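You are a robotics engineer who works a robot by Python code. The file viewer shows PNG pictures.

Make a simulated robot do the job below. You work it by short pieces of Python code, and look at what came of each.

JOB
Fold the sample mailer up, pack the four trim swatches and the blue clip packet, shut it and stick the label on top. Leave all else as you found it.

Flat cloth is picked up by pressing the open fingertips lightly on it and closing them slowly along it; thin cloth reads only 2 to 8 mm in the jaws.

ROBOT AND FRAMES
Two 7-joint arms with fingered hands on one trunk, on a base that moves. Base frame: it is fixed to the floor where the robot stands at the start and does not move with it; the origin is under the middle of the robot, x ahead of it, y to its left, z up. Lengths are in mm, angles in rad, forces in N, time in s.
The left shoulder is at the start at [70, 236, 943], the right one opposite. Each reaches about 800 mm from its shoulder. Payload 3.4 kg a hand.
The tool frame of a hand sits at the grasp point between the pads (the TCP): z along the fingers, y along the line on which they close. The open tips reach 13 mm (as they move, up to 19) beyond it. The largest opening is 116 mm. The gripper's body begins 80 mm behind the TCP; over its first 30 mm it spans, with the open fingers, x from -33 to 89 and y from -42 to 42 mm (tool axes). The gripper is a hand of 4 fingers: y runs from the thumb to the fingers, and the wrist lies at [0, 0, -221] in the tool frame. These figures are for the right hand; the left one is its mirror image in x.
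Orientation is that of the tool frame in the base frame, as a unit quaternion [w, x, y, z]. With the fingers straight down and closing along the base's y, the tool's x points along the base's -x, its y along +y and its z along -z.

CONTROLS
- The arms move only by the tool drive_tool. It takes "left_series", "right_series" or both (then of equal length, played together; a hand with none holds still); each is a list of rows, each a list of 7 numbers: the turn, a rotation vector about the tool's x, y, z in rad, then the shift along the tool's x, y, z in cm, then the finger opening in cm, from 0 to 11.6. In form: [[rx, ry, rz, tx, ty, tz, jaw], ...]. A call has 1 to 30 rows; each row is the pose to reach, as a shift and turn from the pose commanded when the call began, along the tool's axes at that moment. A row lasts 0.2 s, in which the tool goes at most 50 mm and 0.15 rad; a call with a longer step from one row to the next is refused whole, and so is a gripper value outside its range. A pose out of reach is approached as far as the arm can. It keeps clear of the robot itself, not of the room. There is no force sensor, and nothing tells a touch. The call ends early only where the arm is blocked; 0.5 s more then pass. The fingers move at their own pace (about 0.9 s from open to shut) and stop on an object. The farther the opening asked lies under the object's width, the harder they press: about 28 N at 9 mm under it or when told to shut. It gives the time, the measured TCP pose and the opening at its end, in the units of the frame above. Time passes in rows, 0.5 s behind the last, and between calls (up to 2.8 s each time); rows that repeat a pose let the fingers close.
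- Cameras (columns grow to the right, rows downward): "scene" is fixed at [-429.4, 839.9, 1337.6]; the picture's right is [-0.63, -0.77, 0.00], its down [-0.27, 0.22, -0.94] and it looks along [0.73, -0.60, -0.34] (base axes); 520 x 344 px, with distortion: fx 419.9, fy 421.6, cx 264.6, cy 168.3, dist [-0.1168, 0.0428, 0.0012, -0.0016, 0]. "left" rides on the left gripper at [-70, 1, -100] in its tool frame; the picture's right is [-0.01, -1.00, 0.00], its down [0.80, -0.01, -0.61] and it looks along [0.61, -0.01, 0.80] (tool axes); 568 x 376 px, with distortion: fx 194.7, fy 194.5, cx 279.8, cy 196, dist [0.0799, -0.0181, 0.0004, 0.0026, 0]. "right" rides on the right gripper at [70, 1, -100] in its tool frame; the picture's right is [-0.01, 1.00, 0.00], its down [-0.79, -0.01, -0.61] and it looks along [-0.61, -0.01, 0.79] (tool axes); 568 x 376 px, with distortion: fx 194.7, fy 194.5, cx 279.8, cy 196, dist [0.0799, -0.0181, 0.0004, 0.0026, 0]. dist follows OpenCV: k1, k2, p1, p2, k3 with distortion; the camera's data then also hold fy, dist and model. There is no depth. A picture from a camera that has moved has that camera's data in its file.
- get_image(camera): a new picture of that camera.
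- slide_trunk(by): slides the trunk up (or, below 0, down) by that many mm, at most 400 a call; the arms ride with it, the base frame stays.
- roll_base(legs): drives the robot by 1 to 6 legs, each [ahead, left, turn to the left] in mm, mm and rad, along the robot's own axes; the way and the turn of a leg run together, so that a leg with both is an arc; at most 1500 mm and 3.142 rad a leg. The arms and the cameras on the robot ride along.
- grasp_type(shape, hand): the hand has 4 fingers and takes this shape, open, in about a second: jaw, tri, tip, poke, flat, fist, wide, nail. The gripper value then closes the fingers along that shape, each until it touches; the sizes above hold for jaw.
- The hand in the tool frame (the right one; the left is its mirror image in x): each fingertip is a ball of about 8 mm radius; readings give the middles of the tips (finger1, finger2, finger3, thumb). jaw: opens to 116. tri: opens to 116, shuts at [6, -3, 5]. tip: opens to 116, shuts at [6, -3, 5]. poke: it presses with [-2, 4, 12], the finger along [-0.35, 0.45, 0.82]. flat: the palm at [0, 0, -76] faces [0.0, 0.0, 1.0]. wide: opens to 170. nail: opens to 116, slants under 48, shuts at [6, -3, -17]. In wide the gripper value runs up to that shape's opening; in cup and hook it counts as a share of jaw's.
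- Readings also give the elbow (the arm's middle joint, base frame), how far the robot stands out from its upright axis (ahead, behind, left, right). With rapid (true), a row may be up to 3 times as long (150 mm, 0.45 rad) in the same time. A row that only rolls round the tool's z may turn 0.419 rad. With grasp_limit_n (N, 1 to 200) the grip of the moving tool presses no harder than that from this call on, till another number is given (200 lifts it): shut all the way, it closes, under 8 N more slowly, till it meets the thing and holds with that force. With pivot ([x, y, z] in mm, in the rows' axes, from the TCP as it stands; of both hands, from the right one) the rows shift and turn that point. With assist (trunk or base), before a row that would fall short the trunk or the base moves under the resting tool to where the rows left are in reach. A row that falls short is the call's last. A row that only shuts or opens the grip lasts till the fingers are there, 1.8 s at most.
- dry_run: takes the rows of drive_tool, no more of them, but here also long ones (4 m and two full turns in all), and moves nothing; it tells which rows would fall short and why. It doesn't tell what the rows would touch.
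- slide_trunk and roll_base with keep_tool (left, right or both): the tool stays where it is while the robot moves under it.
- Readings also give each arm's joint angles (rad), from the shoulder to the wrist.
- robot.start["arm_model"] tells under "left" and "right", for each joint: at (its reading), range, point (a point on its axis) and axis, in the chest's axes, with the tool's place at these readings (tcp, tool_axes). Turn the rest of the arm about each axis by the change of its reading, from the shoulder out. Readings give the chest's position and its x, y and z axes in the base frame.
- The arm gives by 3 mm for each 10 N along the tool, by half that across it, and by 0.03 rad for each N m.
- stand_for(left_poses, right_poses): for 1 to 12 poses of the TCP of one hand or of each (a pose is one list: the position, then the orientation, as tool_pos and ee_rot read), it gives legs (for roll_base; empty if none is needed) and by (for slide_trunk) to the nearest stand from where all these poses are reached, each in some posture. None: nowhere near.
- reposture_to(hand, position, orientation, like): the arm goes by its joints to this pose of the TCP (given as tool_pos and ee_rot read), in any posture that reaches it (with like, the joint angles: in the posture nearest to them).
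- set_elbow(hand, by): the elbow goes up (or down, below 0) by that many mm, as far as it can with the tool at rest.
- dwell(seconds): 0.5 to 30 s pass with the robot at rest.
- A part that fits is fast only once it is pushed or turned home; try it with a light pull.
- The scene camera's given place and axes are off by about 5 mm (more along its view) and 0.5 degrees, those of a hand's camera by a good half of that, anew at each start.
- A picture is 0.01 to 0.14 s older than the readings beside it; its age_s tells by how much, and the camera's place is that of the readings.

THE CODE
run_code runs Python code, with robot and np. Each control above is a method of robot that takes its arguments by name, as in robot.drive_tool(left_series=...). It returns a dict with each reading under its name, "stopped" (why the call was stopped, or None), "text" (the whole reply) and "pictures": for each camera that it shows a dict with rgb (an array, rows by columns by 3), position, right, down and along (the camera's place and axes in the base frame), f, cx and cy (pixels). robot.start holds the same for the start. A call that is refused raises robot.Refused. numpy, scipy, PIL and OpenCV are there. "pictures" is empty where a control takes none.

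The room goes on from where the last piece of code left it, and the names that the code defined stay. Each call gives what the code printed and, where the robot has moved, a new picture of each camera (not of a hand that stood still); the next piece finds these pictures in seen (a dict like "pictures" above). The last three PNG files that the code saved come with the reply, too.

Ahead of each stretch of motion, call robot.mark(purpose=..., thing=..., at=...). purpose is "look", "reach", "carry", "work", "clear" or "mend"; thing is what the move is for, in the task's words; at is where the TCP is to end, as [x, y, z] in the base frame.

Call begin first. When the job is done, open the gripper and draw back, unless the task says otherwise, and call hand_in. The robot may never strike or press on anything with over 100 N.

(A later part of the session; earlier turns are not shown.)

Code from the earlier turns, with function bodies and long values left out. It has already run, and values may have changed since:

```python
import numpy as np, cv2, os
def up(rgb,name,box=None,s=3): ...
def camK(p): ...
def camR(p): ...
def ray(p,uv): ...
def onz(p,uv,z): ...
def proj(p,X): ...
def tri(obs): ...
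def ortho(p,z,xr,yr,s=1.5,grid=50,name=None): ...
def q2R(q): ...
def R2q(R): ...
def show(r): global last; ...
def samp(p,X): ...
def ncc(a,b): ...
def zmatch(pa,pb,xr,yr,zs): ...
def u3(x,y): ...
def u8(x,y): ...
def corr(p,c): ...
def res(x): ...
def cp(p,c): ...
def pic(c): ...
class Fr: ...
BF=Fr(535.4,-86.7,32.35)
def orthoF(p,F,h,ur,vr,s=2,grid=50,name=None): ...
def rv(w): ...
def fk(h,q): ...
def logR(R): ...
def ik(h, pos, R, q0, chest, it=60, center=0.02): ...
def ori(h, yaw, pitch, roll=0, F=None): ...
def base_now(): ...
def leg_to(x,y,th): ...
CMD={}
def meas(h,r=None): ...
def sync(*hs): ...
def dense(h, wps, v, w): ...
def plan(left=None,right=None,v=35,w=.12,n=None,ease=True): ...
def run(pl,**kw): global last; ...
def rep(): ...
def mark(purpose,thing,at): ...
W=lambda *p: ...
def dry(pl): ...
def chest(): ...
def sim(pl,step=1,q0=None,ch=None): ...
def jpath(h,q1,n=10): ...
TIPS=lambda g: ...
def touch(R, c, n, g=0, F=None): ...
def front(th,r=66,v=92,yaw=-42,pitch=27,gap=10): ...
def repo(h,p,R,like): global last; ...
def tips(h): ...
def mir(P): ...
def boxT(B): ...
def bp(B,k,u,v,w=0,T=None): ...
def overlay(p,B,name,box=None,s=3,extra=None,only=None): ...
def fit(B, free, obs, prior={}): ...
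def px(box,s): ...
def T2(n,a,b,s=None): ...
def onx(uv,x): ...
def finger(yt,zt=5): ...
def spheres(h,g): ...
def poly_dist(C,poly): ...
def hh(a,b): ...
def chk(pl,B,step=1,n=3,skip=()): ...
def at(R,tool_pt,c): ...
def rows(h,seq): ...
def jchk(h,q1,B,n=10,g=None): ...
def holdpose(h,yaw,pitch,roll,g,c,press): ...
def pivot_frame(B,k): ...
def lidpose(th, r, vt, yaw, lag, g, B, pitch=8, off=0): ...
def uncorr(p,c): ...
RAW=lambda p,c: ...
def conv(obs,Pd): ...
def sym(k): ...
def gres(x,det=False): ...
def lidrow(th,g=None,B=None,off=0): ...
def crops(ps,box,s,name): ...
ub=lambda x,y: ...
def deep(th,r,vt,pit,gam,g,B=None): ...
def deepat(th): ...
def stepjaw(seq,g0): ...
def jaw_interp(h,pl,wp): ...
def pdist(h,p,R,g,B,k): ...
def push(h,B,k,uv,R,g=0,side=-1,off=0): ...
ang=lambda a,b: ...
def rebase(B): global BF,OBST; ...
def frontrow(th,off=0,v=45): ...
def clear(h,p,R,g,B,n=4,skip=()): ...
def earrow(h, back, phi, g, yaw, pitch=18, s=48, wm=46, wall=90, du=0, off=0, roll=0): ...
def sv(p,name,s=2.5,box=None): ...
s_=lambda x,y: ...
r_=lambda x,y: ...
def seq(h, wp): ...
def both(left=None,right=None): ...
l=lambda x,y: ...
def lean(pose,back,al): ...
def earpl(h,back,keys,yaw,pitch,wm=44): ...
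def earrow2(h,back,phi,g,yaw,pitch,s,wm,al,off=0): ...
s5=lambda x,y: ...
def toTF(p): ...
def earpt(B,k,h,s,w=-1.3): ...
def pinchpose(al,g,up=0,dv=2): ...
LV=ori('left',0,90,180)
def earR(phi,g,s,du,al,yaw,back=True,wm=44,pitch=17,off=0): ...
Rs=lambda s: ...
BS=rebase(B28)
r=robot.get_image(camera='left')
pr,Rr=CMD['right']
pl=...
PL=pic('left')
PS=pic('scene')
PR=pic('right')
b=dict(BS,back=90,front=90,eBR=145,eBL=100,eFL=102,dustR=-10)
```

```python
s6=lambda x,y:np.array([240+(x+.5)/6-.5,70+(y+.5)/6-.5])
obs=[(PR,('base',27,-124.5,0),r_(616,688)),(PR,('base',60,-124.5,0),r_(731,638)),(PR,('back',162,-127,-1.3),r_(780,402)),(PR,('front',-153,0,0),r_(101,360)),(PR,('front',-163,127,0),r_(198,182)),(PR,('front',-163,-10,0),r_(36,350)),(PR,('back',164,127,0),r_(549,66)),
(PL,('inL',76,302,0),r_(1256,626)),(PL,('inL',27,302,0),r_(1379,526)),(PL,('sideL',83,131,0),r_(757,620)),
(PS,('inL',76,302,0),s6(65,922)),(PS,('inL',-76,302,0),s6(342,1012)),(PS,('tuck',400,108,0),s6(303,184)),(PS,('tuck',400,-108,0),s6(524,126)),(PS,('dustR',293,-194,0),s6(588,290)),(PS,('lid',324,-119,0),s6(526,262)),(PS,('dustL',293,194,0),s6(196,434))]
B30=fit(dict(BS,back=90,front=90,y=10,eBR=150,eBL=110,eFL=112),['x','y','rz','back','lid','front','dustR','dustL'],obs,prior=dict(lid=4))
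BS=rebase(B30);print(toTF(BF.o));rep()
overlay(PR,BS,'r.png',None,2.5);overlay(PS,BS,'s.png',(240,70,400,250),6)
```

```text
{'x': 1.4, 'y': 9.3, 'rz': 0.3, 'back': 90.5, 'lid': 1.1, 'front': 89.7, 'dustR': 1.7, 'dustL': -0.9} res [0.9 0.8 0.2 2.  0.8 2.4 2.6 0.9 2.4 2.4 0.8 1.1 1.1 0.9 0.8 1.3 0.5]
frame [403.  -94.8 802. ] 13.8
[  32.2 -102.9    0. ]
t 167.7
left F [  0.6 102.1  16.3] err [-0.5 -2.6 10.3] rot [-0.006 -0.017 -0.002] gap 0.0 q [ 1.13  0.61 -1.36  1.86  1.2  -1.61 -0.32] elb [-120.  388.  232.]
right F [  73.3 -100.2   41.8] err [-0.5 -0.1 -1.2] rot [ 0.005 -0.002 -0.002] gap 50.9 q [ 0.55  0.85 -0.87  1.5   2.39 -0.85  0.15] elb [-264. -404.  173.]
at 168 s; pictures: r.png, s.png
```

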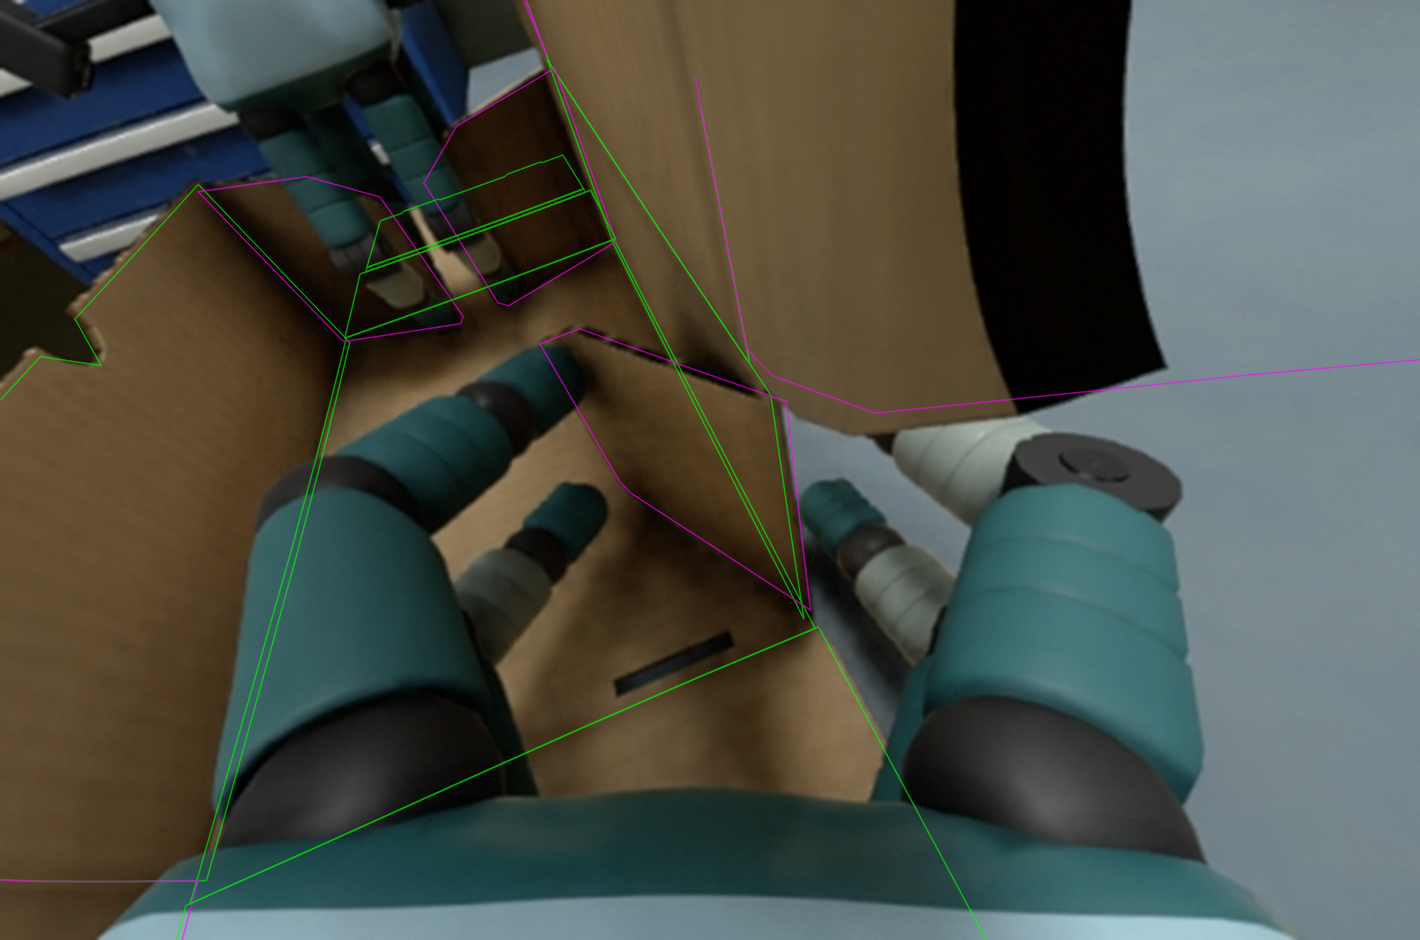

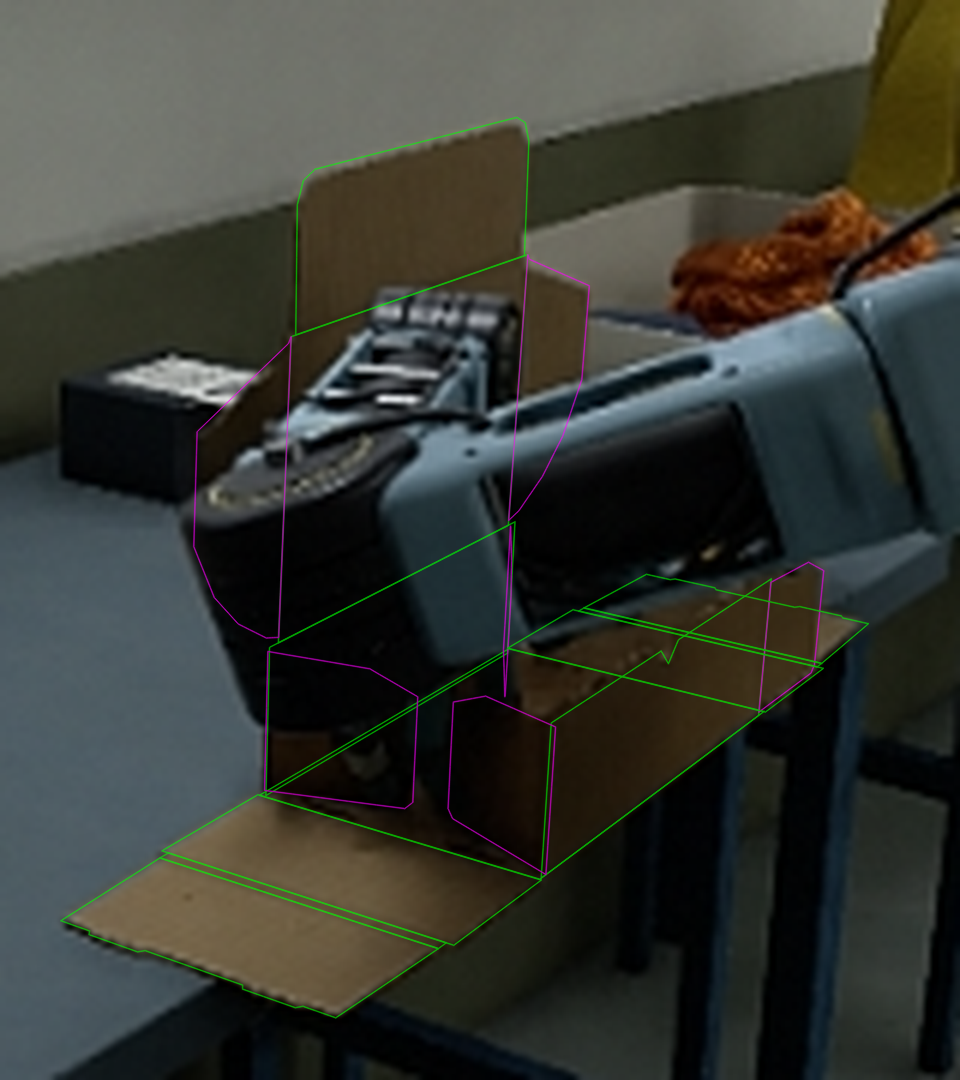

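```python
BS.update(eBR=87);sync('right')
Rb=ori('right',72,11)
def earF(phi,g,s,wm=38,al=2,off=0,yaw=70): return lean(earrow('right',False,phi,g,yaw,17,s=s,wm=wm,off=off,du=1.3),False,al)
E0=earF(0,80,62,off=12)
wr=[(W(68,-160,52),Rb,52,22),(W(66,-172,118),Rb,52,34),(W(92,-175,126),Rb,52,18),(W(122,-176,126),Rb,52,12),(W(112,-222,122),Rb,60,26),(W(10,-256,90),Rb,80,42),(W(-125,-248,52),E0[1],80,42),(W(-158,-208,40),E0[1],80,25),(E0[0],E0[1],80,18)]
pl=plan(right=wr,w=.135);chk(pl,BS,1,2)
if dry(pl):
    mark('reach','sample mailer',E0[0]);run(pl)
    PL=pic('left');PS=pic('scene');PR=pic('right')
    overlay(PR,BS,'r.png',None,2.5);overlay(PS,BS,'s.png',(240,70,400,250),6)
```

```text
r 0 [  72. -115.   42.] [(-8, 'eBR', 'midb-'), (0, 'dustR', 'cam')] hands 145
r 1 [  70. -139.   45.] [(-8, 'eBR', 'disc-'), (14, 'table', 'tipb+')] hands 169
r 2 [  68. -156.   50.] [(-1, 'eBR', 'tipc-'), (21, 'sideR', 'tipb-')] hands 186
r 3 [  67. -166.   69.] [(11, 'eBR', 'tipc-'), (22, 'dustR', 'tipc+')] hands 198
r 4 [  66. -171.  111.] [(13, 'dustR', 'tipc+'), (24, 'eBR', 'tipb-')] hands 209
r 5 [  74. -173.  123.] [(21, 'dustR', 'tipc+'), (32, 'eBR', 'tipb-')] hands 212
r 6 [  93. -175.  126.] [(6, 'dustR', 'tipc-'), (32, 'lid', 'tipc-')] hands 217
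r 7 [ 108. -176.  126.] [(-8, 'dustR', 'tipc-'), (30, 'lid', 'tipc-')] hands 221
r 8 [ 120. -176.  126.] [(-9, 'dustR', 'disc-'), (31, 'lid', 'tipc-')] hands 225
r 9 [ 121. -182.  126.] [(-8, 'dustR', 'disc-'), (36, 'lid', 'tipc-')] hands 229
r 10 [ 114. -212.  123.] [(-2, 'dustR', 'tipc-'), (66, 'lid', 'tipc-')] hands 256
r 11 [ 100. -235.  118.] [(24, 'dustR', 'tipc-'), (83, 'eBR', 'tipb-')] hands 270
r 12 [  59. -249.  105.] [(67, 'dustR', 'tipc-'), (75, 'inR', 'tipb-')] hands 281
r 13 [  14. -256.   91.] [(53, 'eFR', 'tipb-'), (61, 'inR', 'tipb+')] hands 286
r 14 [ -27. -257.   79.] [(29, 'eFR', 'tipb-'), (49, 'inR', 'tipb-')] hands 288
r 15 [ -71. -255.   67.] [(35, 'eFR', 'tipc-'), (38, 'inR', 'tipb+')] hands 294
r 16 [-110. -251.   56.] [(28, 'inR', 'tipb+'), (35, 'table', 'tipb+')] hands 302
r 17 [-136. -243.   49.] [(23, 'inR', 'tipb+'), (37, 'eFR', 'tipc+')] hands 304
r 18 [-154. -222.   43.] [(25, 'eFR', 'tipc+'), (29, 'inR', 'tipb+')] hands 288
r 19 [-158. -203.   39.] [(18, 'eFR', 'tipc+'), (27, 'sideR', 'tipb+')] hands 271
r 20 [-155. -186.   37.] [(16, 'eFR', 'tipc+'), (24, 'sideR', 'tipb+')] hands 254
r 21 [-153. -177.   37.] [(14, 'eFR', 'tipc+'), (22, 'sideR', 'tipb+')] hands 245
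rows 22 every row is in reach
t 173.3
left F [  0.6 102.4  15.9] err [-0.4 -2.3  9.9] rot [-0.004 -0.018  0.   ] gap 0.0 q [ 1.13  0.61 -1.36  1.86  1.2  -1.61 -0.32] elb [-121.  384.  232.]
right F [-153.8 -176.7   38.2] err [-0.5  0.4  1.2] rot [-0.003  0.001  0.006] gap 80.0 q [-0.89  0.71  0.36  2.18  2.09 -1.08 -0.12] elb [-519. -385.  184.]
at 173 s; pictures: scene, right, r.png, s.png
```

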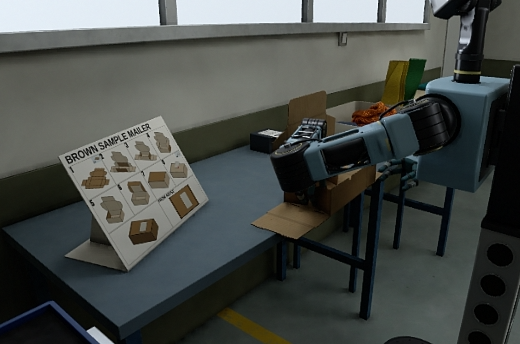

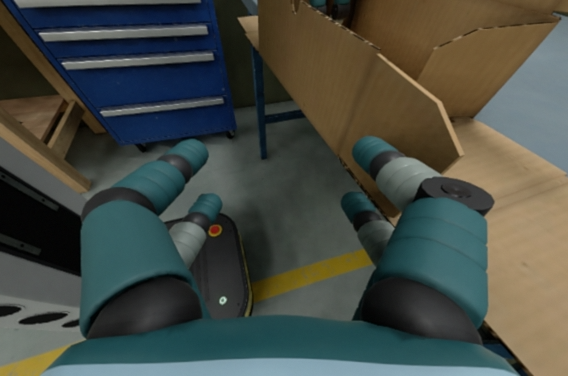

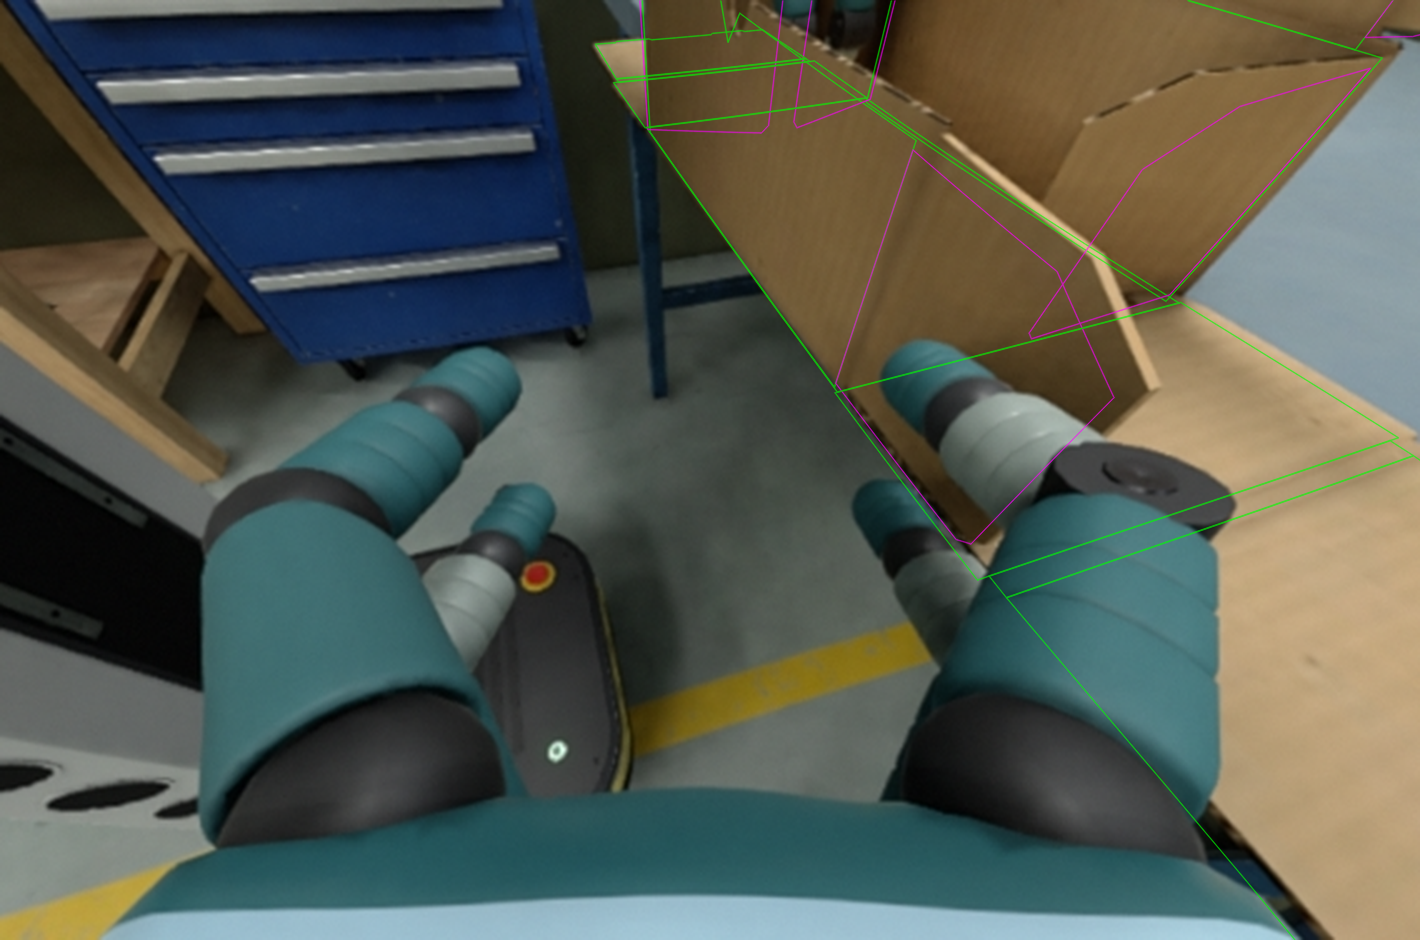

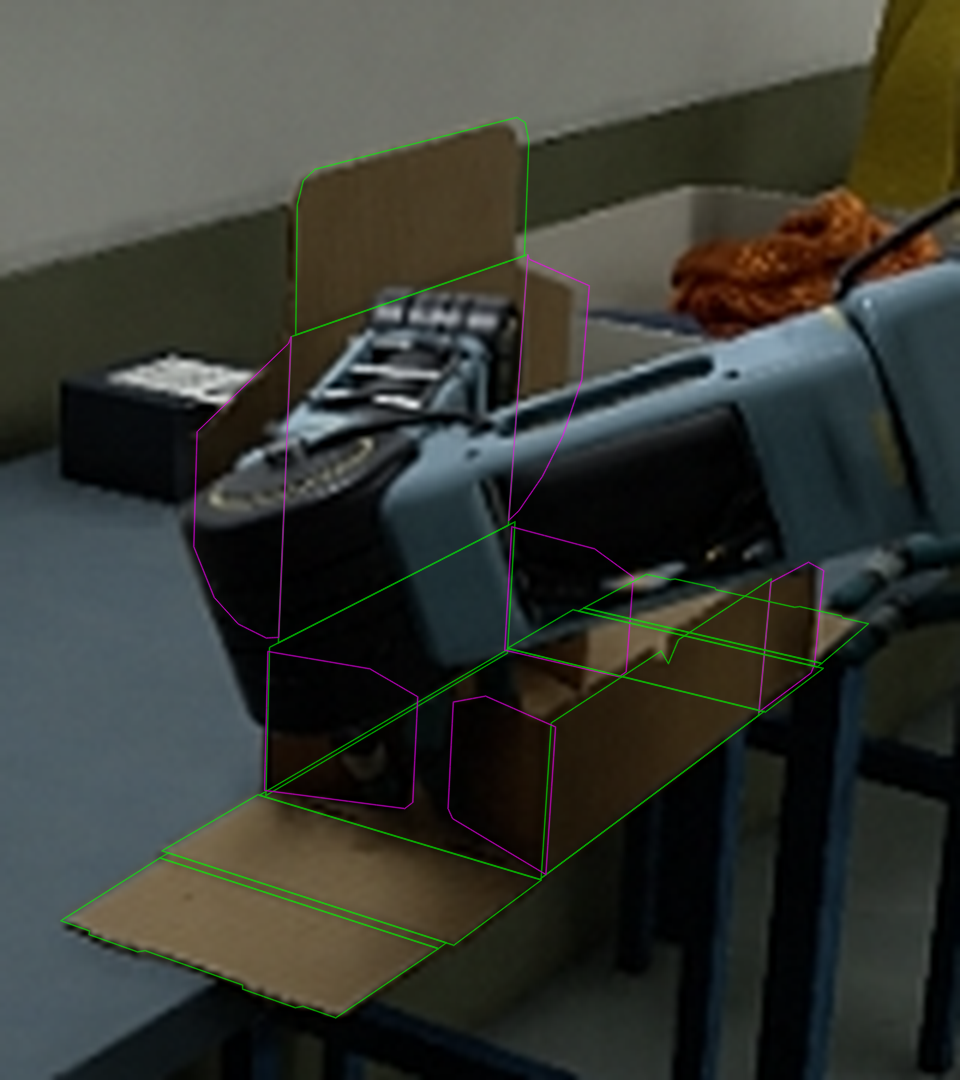

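```python
obs=[(PR,('front',-163,-127,-1.3),r_(949,122)),(PR,('eFR',-158,-180,-1.3),r_(1100,252)),(PR,('eFR',-146,-205,-1.3),r_(1157,388)),(PR,('eFR',-86,-203,-2.6),r_(992,543)),(PR,('front',-153,0,-1.3),r_(738,36)),(PR,('inL',-76,302,0),r_(595,45)),(PR,('sideL',-83,214,0),r_(616,84)),
(PR,('eBR',146,-205,-1.3),r_(1088,122)),(PR,('eBR',158,-180,-1.3),r_(1198,73)),(PR,('back',163,-127,-1.3),r_(1396,46)),(PR,('sideR',83,-131,0),r_(1188,299)),(PR,('sideR',83,-214,0),r_(1410,431)),
(PS,('inL',76,302,0),s6(63,920)),(PS,('inL',-76,302,0),s6(338,1015)),(PS,('tuck',400,108,0),s6(297,184)),(PS,('tuck',400,-108,0),s6(514,128)),(PS,('dustR',293,-194,0),s6(571,288)),(PS,('dustL',293,194,0),s6(192,434))]
B31=fit(dict(BS,eBR=110),['x','y','rz','back','lid','front','dustR','dustL','eBR','eFR'],obs,prior=dict(lid=4))
BS=rebase(B31);print(toTF(BF.o));sync('right');rep()
overlay(PR,BS,'r.png',None,2.5)
keys=((0,80,62,1),(25,80,62,2),(50,80,60,2),(75,76,56,2),(92,66,52,2),(110,56,50,2),(126,46,50,2),(140,36,50,2),(155,25,50,2),(155,25,50,2))
wr=[(*earF(phi,g,s),n) for phi,g,s,n in keys]
for (p,R,g,n),k in zip(wr,keys): print(k[0],BF.l(p).round(0),clear('right',p,R,g,dict(BS,eFR=k[0]),4))
```

```text
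{'x': 5.0, 'y': 0.3, 'rz': 0.9, 'back': 90.4, 'lid': 1.5, 'front': 91.6, 'dustR': -0.5, 'dustL': -0.9, 'eBR': 114.4, 'eFR': 0.6} res [5.8 4.9 1.  3.2 2.1 0.4 0.6 0.9 0.6 4.6 1.  1.2 0.8 0.3 1.1 1.3 0.8 0.4]
frame [407.8 -93.3 802. ] 14.7
[  37.1 -102.4    0. ]
t 173.3
left F [ -2.7 102.2  15.9] err [-0.4 -2.3  9.9] rot [-0.004 -0.018  0.   ] gap 0.0 q [ 1.13  0.61 -1.36  1.86  1.2  -1.61 -0.32] elb [-119.  386.  232.]
right F [-161.6 -174.4   38.2] err [0. 0. 0.] rot [0. 0. 0.] gap 80.0 q [-0.89  0.71  0.36  2.18  2.09 -1.08 -0.12] elb [-530. -377.  184.]
0 [-141. -177.   37.] [(3, 'eFR', 'tipc+'), (13, 'sideR', 'tipb+'), (21, 'topR', 'disb+'), (22, 'inR', 'disb+')]
25 [-116. -177.   38.] [(3, 'eFR', 'tipc+'), (10, 'sideR', 'tipb+'), (15, 'topR', 'disb+'), (16, 'inR', 'disb+')]
50 [ -93. -165.   39.] [(2, 'eFR', 'tipc+'), (11, 'sideR', 'tipb+'), (13, 'table', 'tipb+'), (18, 'topR', 'midb+')]
75 [ -78. -145.   40.] [(1, 'eFR', 'tipc+'), (11, 'sideR', 'tipb+'), (14, 'table', 'tipb+'), (22, 'topR', 'knub+')]
92 [ -71. -130.   40.] [(0, 'eFR', 'tipc+'), (11, 'sideR', 'tipb+'), (14, 'table', 'tipb+'), (16, 'base', 'tipb+')]
110 [ -67. -115.   40.] [(-1, 'eFR', 'tipc+'), (8, 'front', 'tipc-'), (11, 'base', 'tipb+'), (12, 'sideR', 'tipb+')]
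126 [ -66. -102.   40.] [(-2, 'eFR', 'tipc+'), (3, 'front', 'tipc-'), (11, 'base', 'tipb+'), (14, 'table', 'tipb+')]
140 [-69. -91.  40.] [(-3, 'eFR', 'tipc+'), (0, 'front', 'tipc-'), (11, 'base', 'tipb+'), (13, 'table', 'tipb+')]
155 [-74. -83.  40.] [(-3, 'eFR', 'tipc+'), (1, 'front', 'tipc-'), (10, 'base', 'tipb+'), (16, 'table', 'tipb+')]
155 [-74. -83.  40.] [(-3, 'eFR', 'tipc+'), (1, 'front', 'tipc-'), (10, 'base', 'tipb+'), (16, 'table', 'tipb+')]
at 173 s; pictures: r.png
```

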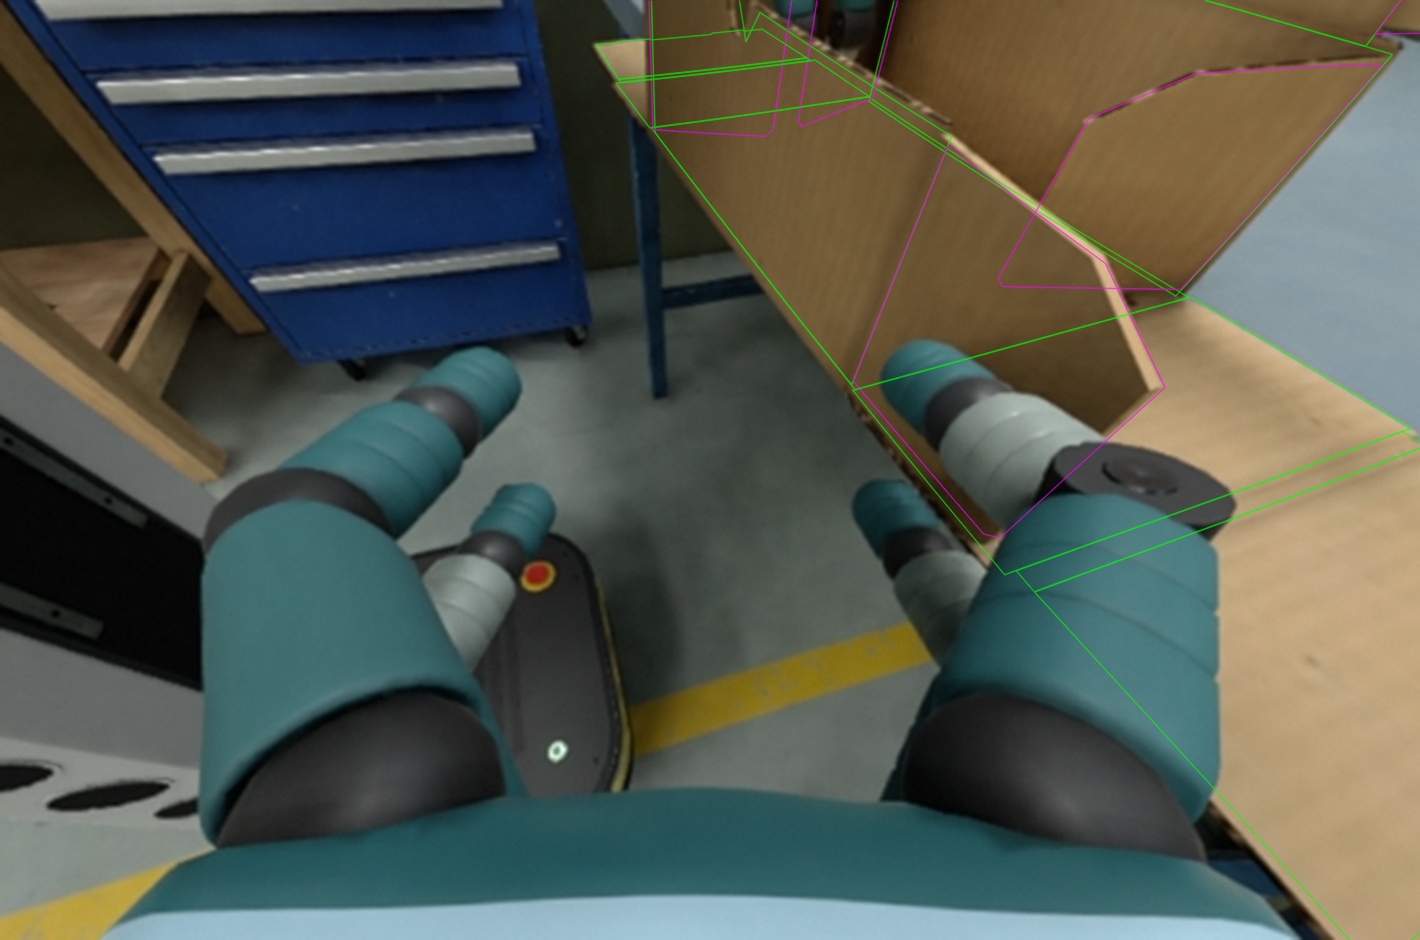

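```python
keys=((0,80,62,1),(25,80,62,2),(50,80,60,2),(75,76,56,2),(92,66,52,2),(110,56,52,2),(126,46,52,2),(140,36,52,2),(153,27,52,2),(163,20,52,2))
wr=[(*earF(phi,g,s,off=1.5*(phi>130)),n) for phi,g,s,n in keys]
pL,RLc=CMD['left']
pl=both(left=[(pL+[0,0,-2],RLc,0,1)],right=[(CMD['right'][0],CMD['right'][1],80,1)]+wr)
if dry(pl):
    mark('work','sample mailer',wr[-1][0]);run(pl,grasp_limit_n=25)
    PL=pic('left');PS=pic('scene');PR=pic('right');b=dict(BS,eFR=163)
    overlay(PR,b,'r.png',None,2.5);overlay(PS,b,'s.png',(240,70,400,250),6);print(tips('right'),tips('left'))
```

```text
rows 20 every row is in reach
t 177.9
left F [ -1.7 105.1  16.8] err [ 0.5  0.6 12.8] rot [-0.004 -0.016  0.002] gap 0.0 q [ 1.13  0.61 -1.36  1.86  1.2  -1.61 -0.32] elb [-119.  389.  234.]
right F [-76.  -82.8  40.7] err [ 0.1 -3.9  1. ] rot [-0.002 -0.003 -0.001] gap 19.8 q [-0.34  0.79 -0.17  2.12  1.85 -0.81  0.2 ] elb [-432. -390.  137.]
[[-62.8 -81.   59.2]
 [-65.  -89.9  22.3]
 [-84.9 -82.9  22.2]
 [-84.8 -72.8  57.1]] [[-20.8  93.5  12.6]
 [ 17.1 100.8  13.1]
 [ 17.2 113.1  12.6]
 [-18.5 105.8  13.4]]
at 178 s; pictures: scene, right, r.png, s.png
```

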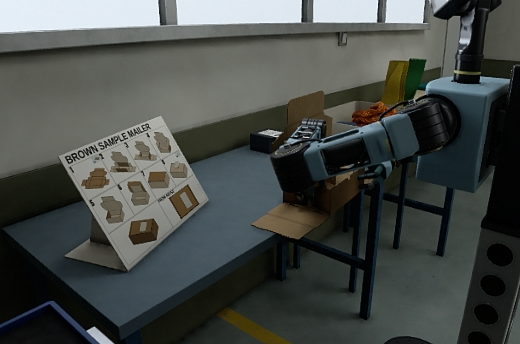

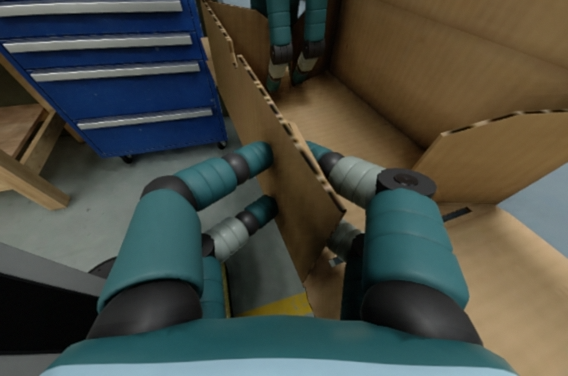

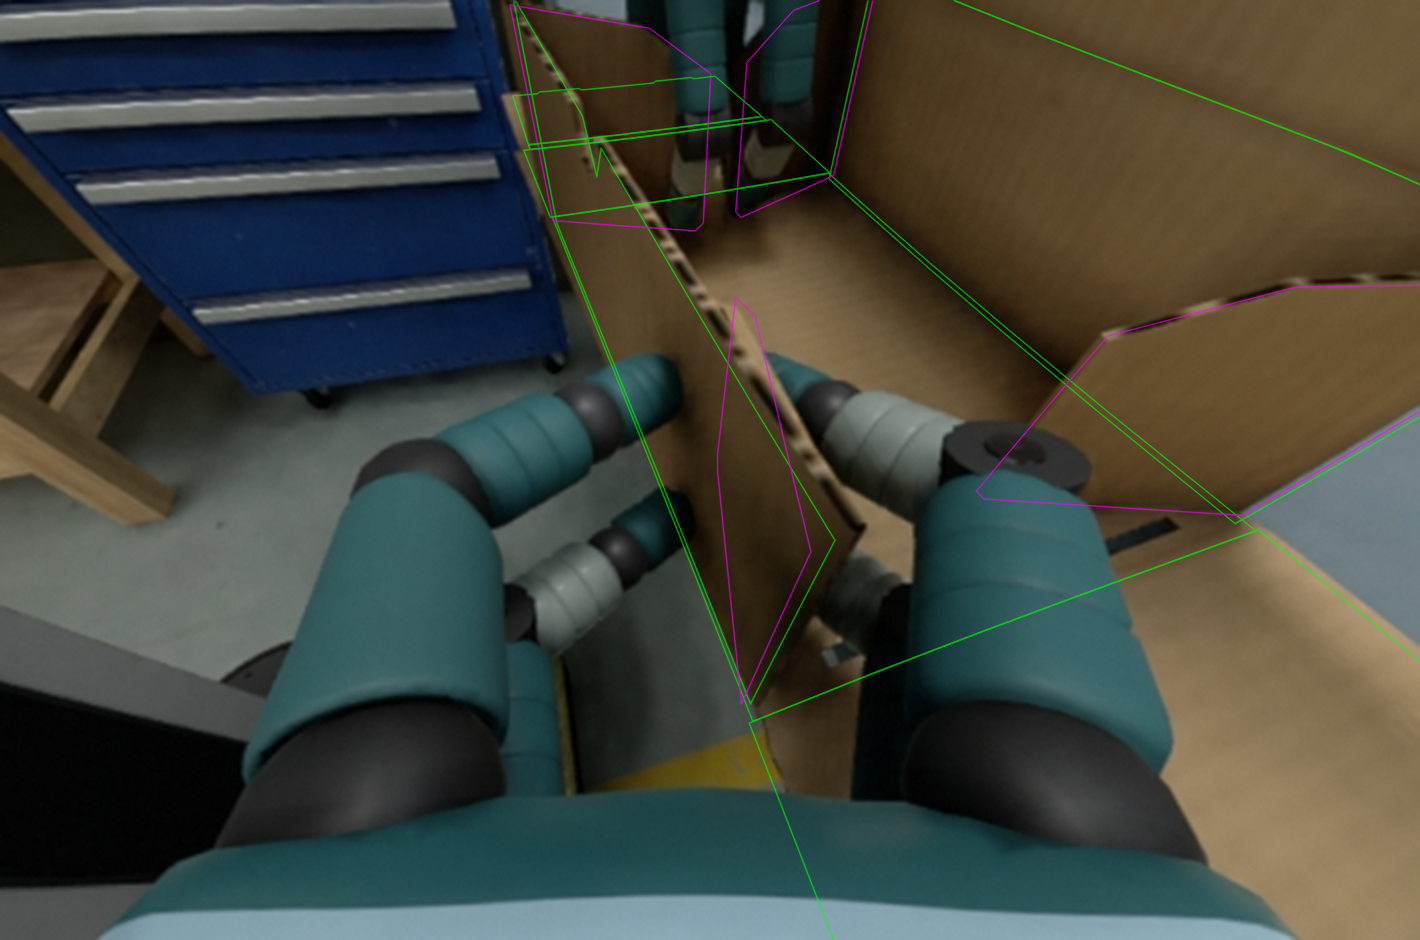

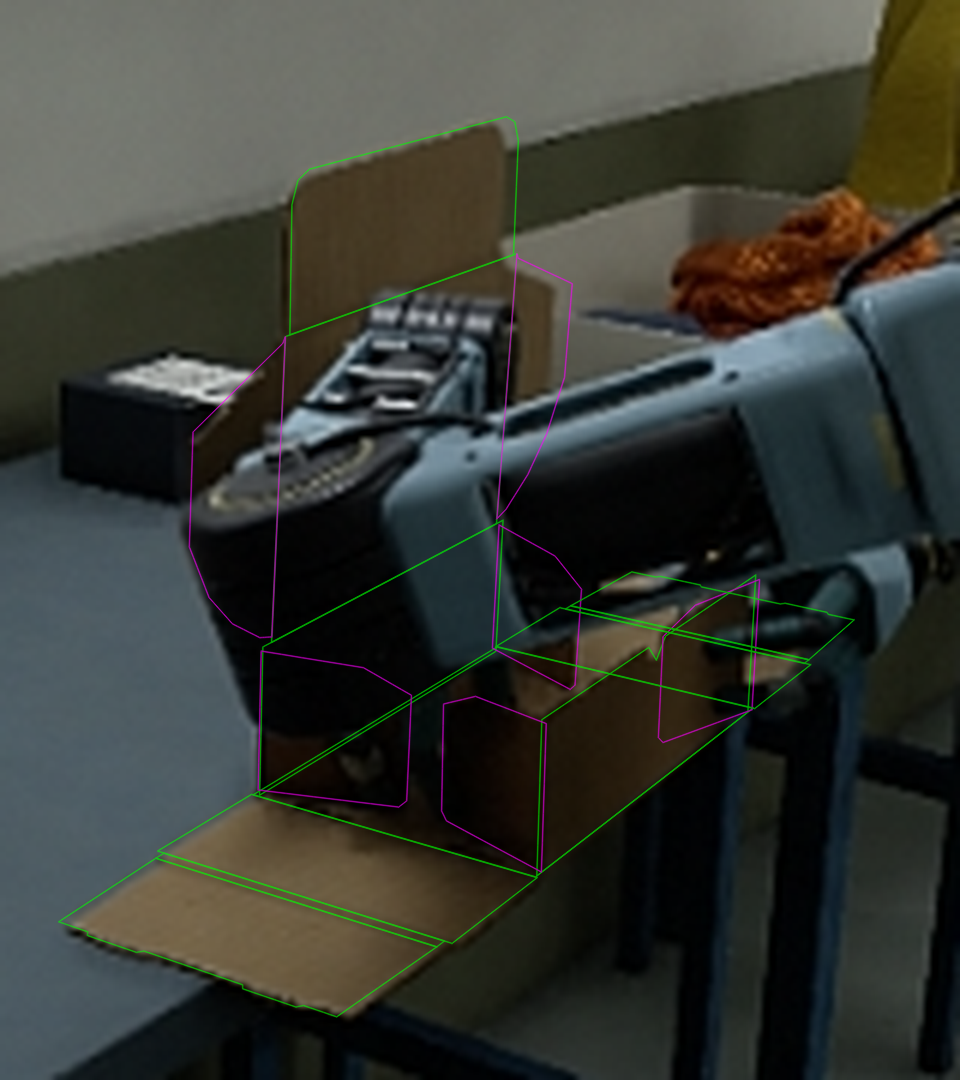

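```python
obs=[(PR,('front',-163,-127,-1.3),r_(858,524)),(PR,('front',-83,-127,-2.6),r_(752,708)),(PR,('front',-153,0,-1.3),r_(591,172)),(PR,('inL',-76,302,0),r_(503,96)),(PR,('base',82,127,0),r_(829,176)),
(PR,('eBR',146,-205,-1.3),r_(1106,335)),(PR,('eBR',158,-180,-1.3),r_(1298,281)),(PR,('base',60,-124.5,0),r_(1175,523)),(PR,('base',-60,-124.5,0),r_(828,660)),(PR,('sideR',83,-131,0),r_(1256,514)),
(PS,('inL',76,302,0),s6(66,924)),(PS,('inL',-76,302,0),s6(345,1014)),(PS,('tuck',400,108,0),s6(292,182)),(PS,('tuck',400,-108,0),s6(500,128)),(PS,('dustR',293,-194,0),s6(553,288)),(PS,('dustL',293,194,0),s6(192,434))]
B32=fit(dict(BS,eFR=160),['x','y','rz','back','lid','front','dustR','dustL','eBR'],obs,prior=dict(lid=4))
overlay(PR,B32,'r.png',None,2.5);sv(PR,'r2.png',7,(230,110,400,320))
p,R=meas('right');print(clear('right',p,R,19.8,B32,5))
```

```text
{'x': 0.5, 'y': 1.8, 'rz': 1.2, 'back': 90.6, 'lid': 0.4, 'front': 92.7, 'dustR': -3.6, 'dustL': -0.6, 'eBR': 114.0} res [2.4 2.8 3.  0.4 1.5 1.9 1.  0.2 1.  1.3 0.5 1.  0.7 1.4 1.1 0. ]
[(-6, 'eFR', 'tipc+'), (3, 'front', 'tipc-'), (11, 'base', 'tipb+'), (19, 'table', 'tipb+'), (20, 'sideR', 'midb+')]
at 178 s; pictures: r.png, r2.png
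```

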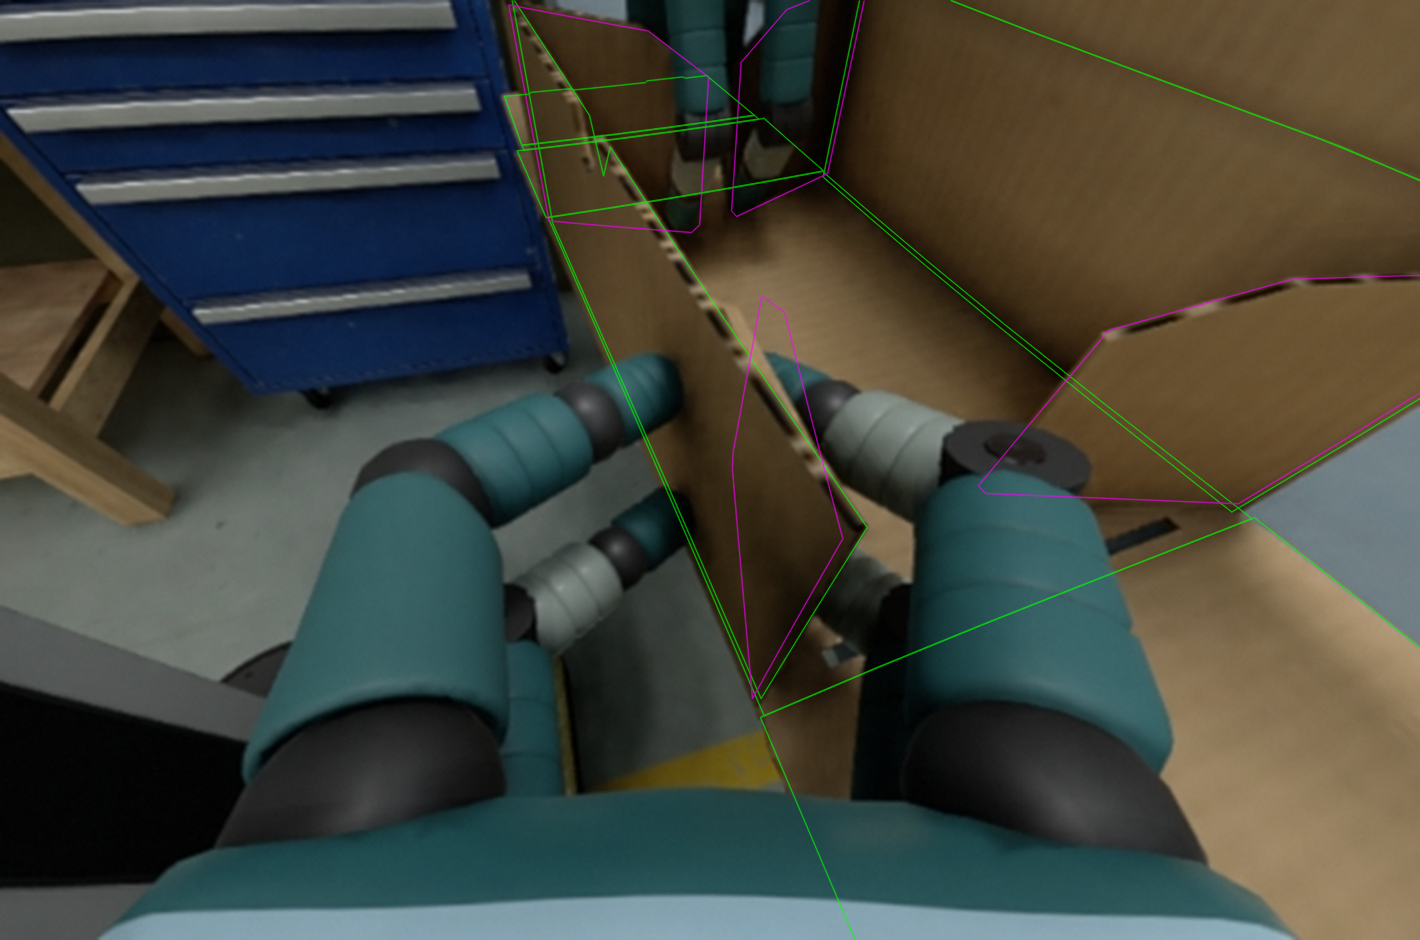

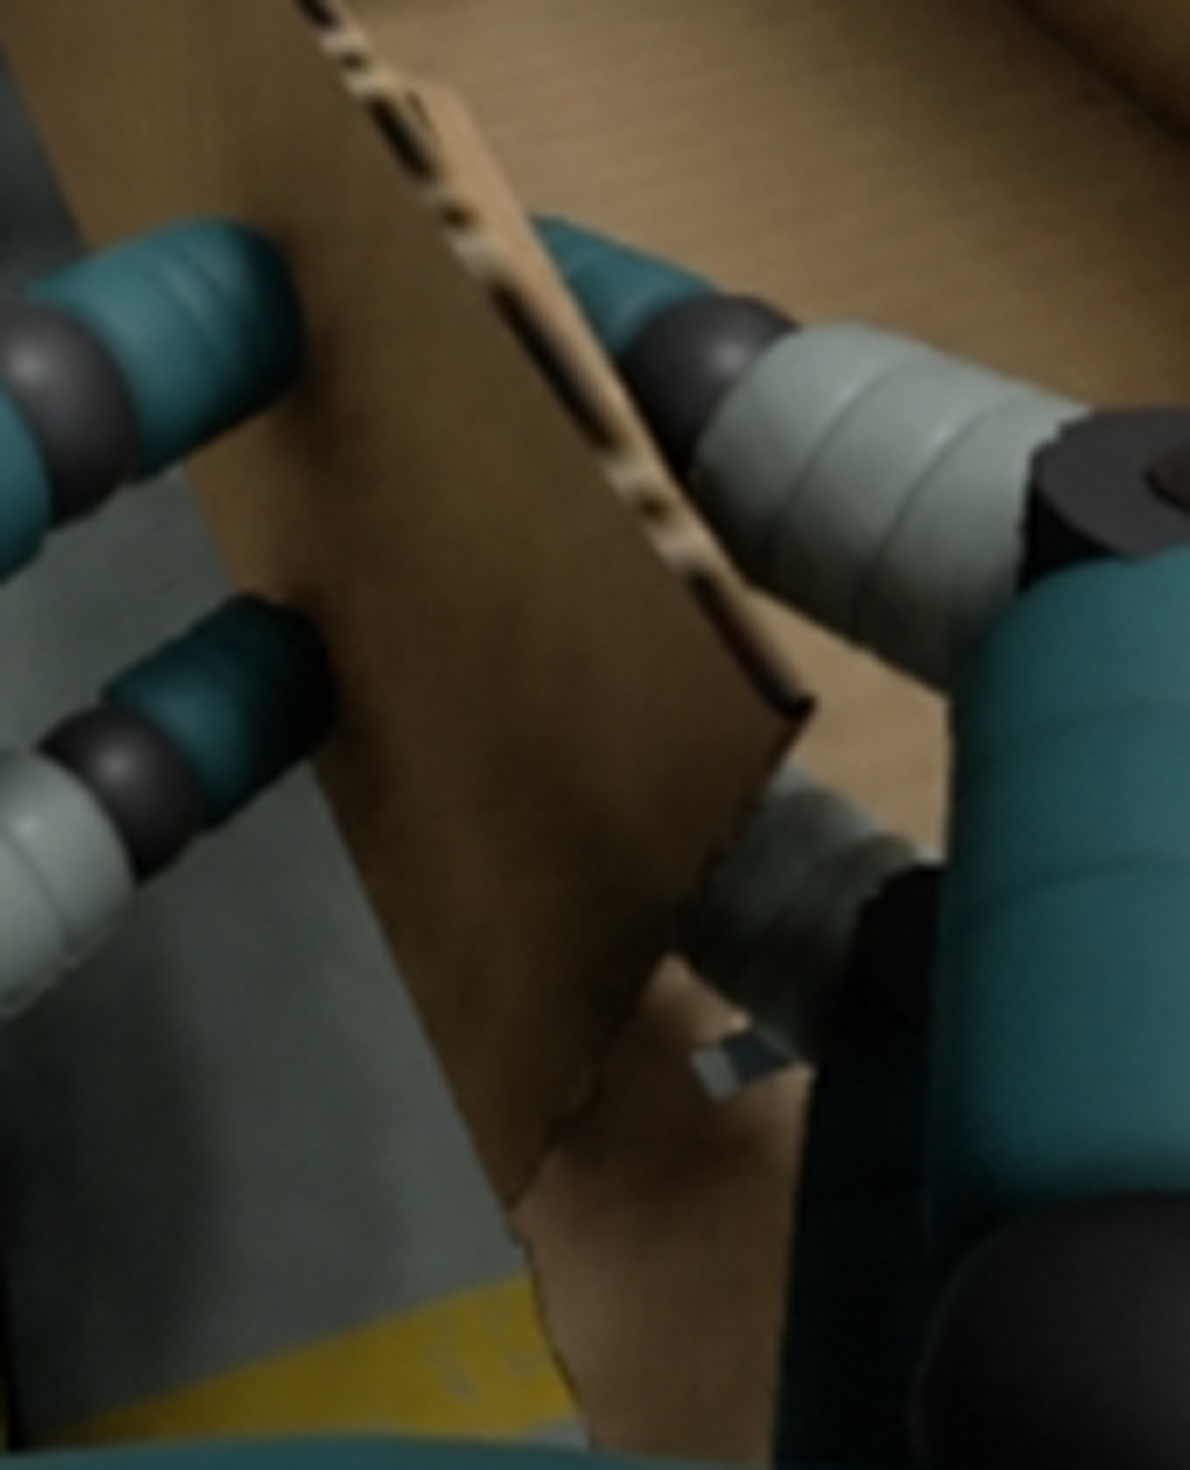

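```python
BS=rebase(B32)
pL,RLc=CMD['left'];pLm,_=meas('left');pL1=np.r_[pL[:2],802+18.5]
pR,RRc=meas('right');pR=pR+[0,0,-.5]
Q=rv(np.array([0,0,np.radians(-3.5)]));piv=pL1.copy()
rot=lambda p:piv+Q@(p-piv)
o=rot(BF.o);BS=rebase(dict(BS,x=BF.l(o)[0],y=BF.l(o)[1],rz=-3.5))
wr=[(pR,RRc,20,2),(rot(pR),Q@RRc,20,3),(W(-74,-108,43),Q@RRc,42,2),(W(-86,-165,52),Q@RRc,56,3),(W(-125,-215,52),ori('right',58,15),70,2)]
pl=both(left=[(pL1,RLc,0,2),(pL1,Q@RLc,0,3)],right=wr)
if dry(pl):
    mark('mend','sample mailer',wr[-1][0]);run(pl)
    PL=pic('left');PS=pic('scene');PR=pic('right');b=dict(BS,eFR=92,eBR=100,front=90,back=90)
    overlay(PR,b,'r.png',None,2.5);overlay(PS,b,'s.png',(240,70,400,250),6);overlay(PL,b,'l.png',None,2.5);print(tips('left'))
```

```text
frame [407.8 -91.4 802. ] 15.9
frame [401.7 -93.  802. ] 12.4
rows 12 every row is in reach
t 181.7
left F [ -1.2 103.3  20.3] err [-0.5  0.6  1.8] rot [-0.003 -0.006  0.005] gap 0.0 q [ 1.15  0.61 -1.38  1.86  1.23 -1.61 -0.37] elb [-131.  379.  241.]
right F [-124.4 -214.4   52.9] err [0.6 0.6 0.9] rot [-0.     0.004 -0.006] gap 70.7 q [-0.98  0.62  0.48  2.22  2.13 -0.96 -0.04] elb [-532. -382.  191.]
[[-20.6  92.   16.2]
 [ 17.3  98.   17. ]
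 [ 17.9 110.9  15.9]
 [-18.  104.3  17.1]]
at 182 s; pictures: scene, right, left, r.png, s.png, l.png
```

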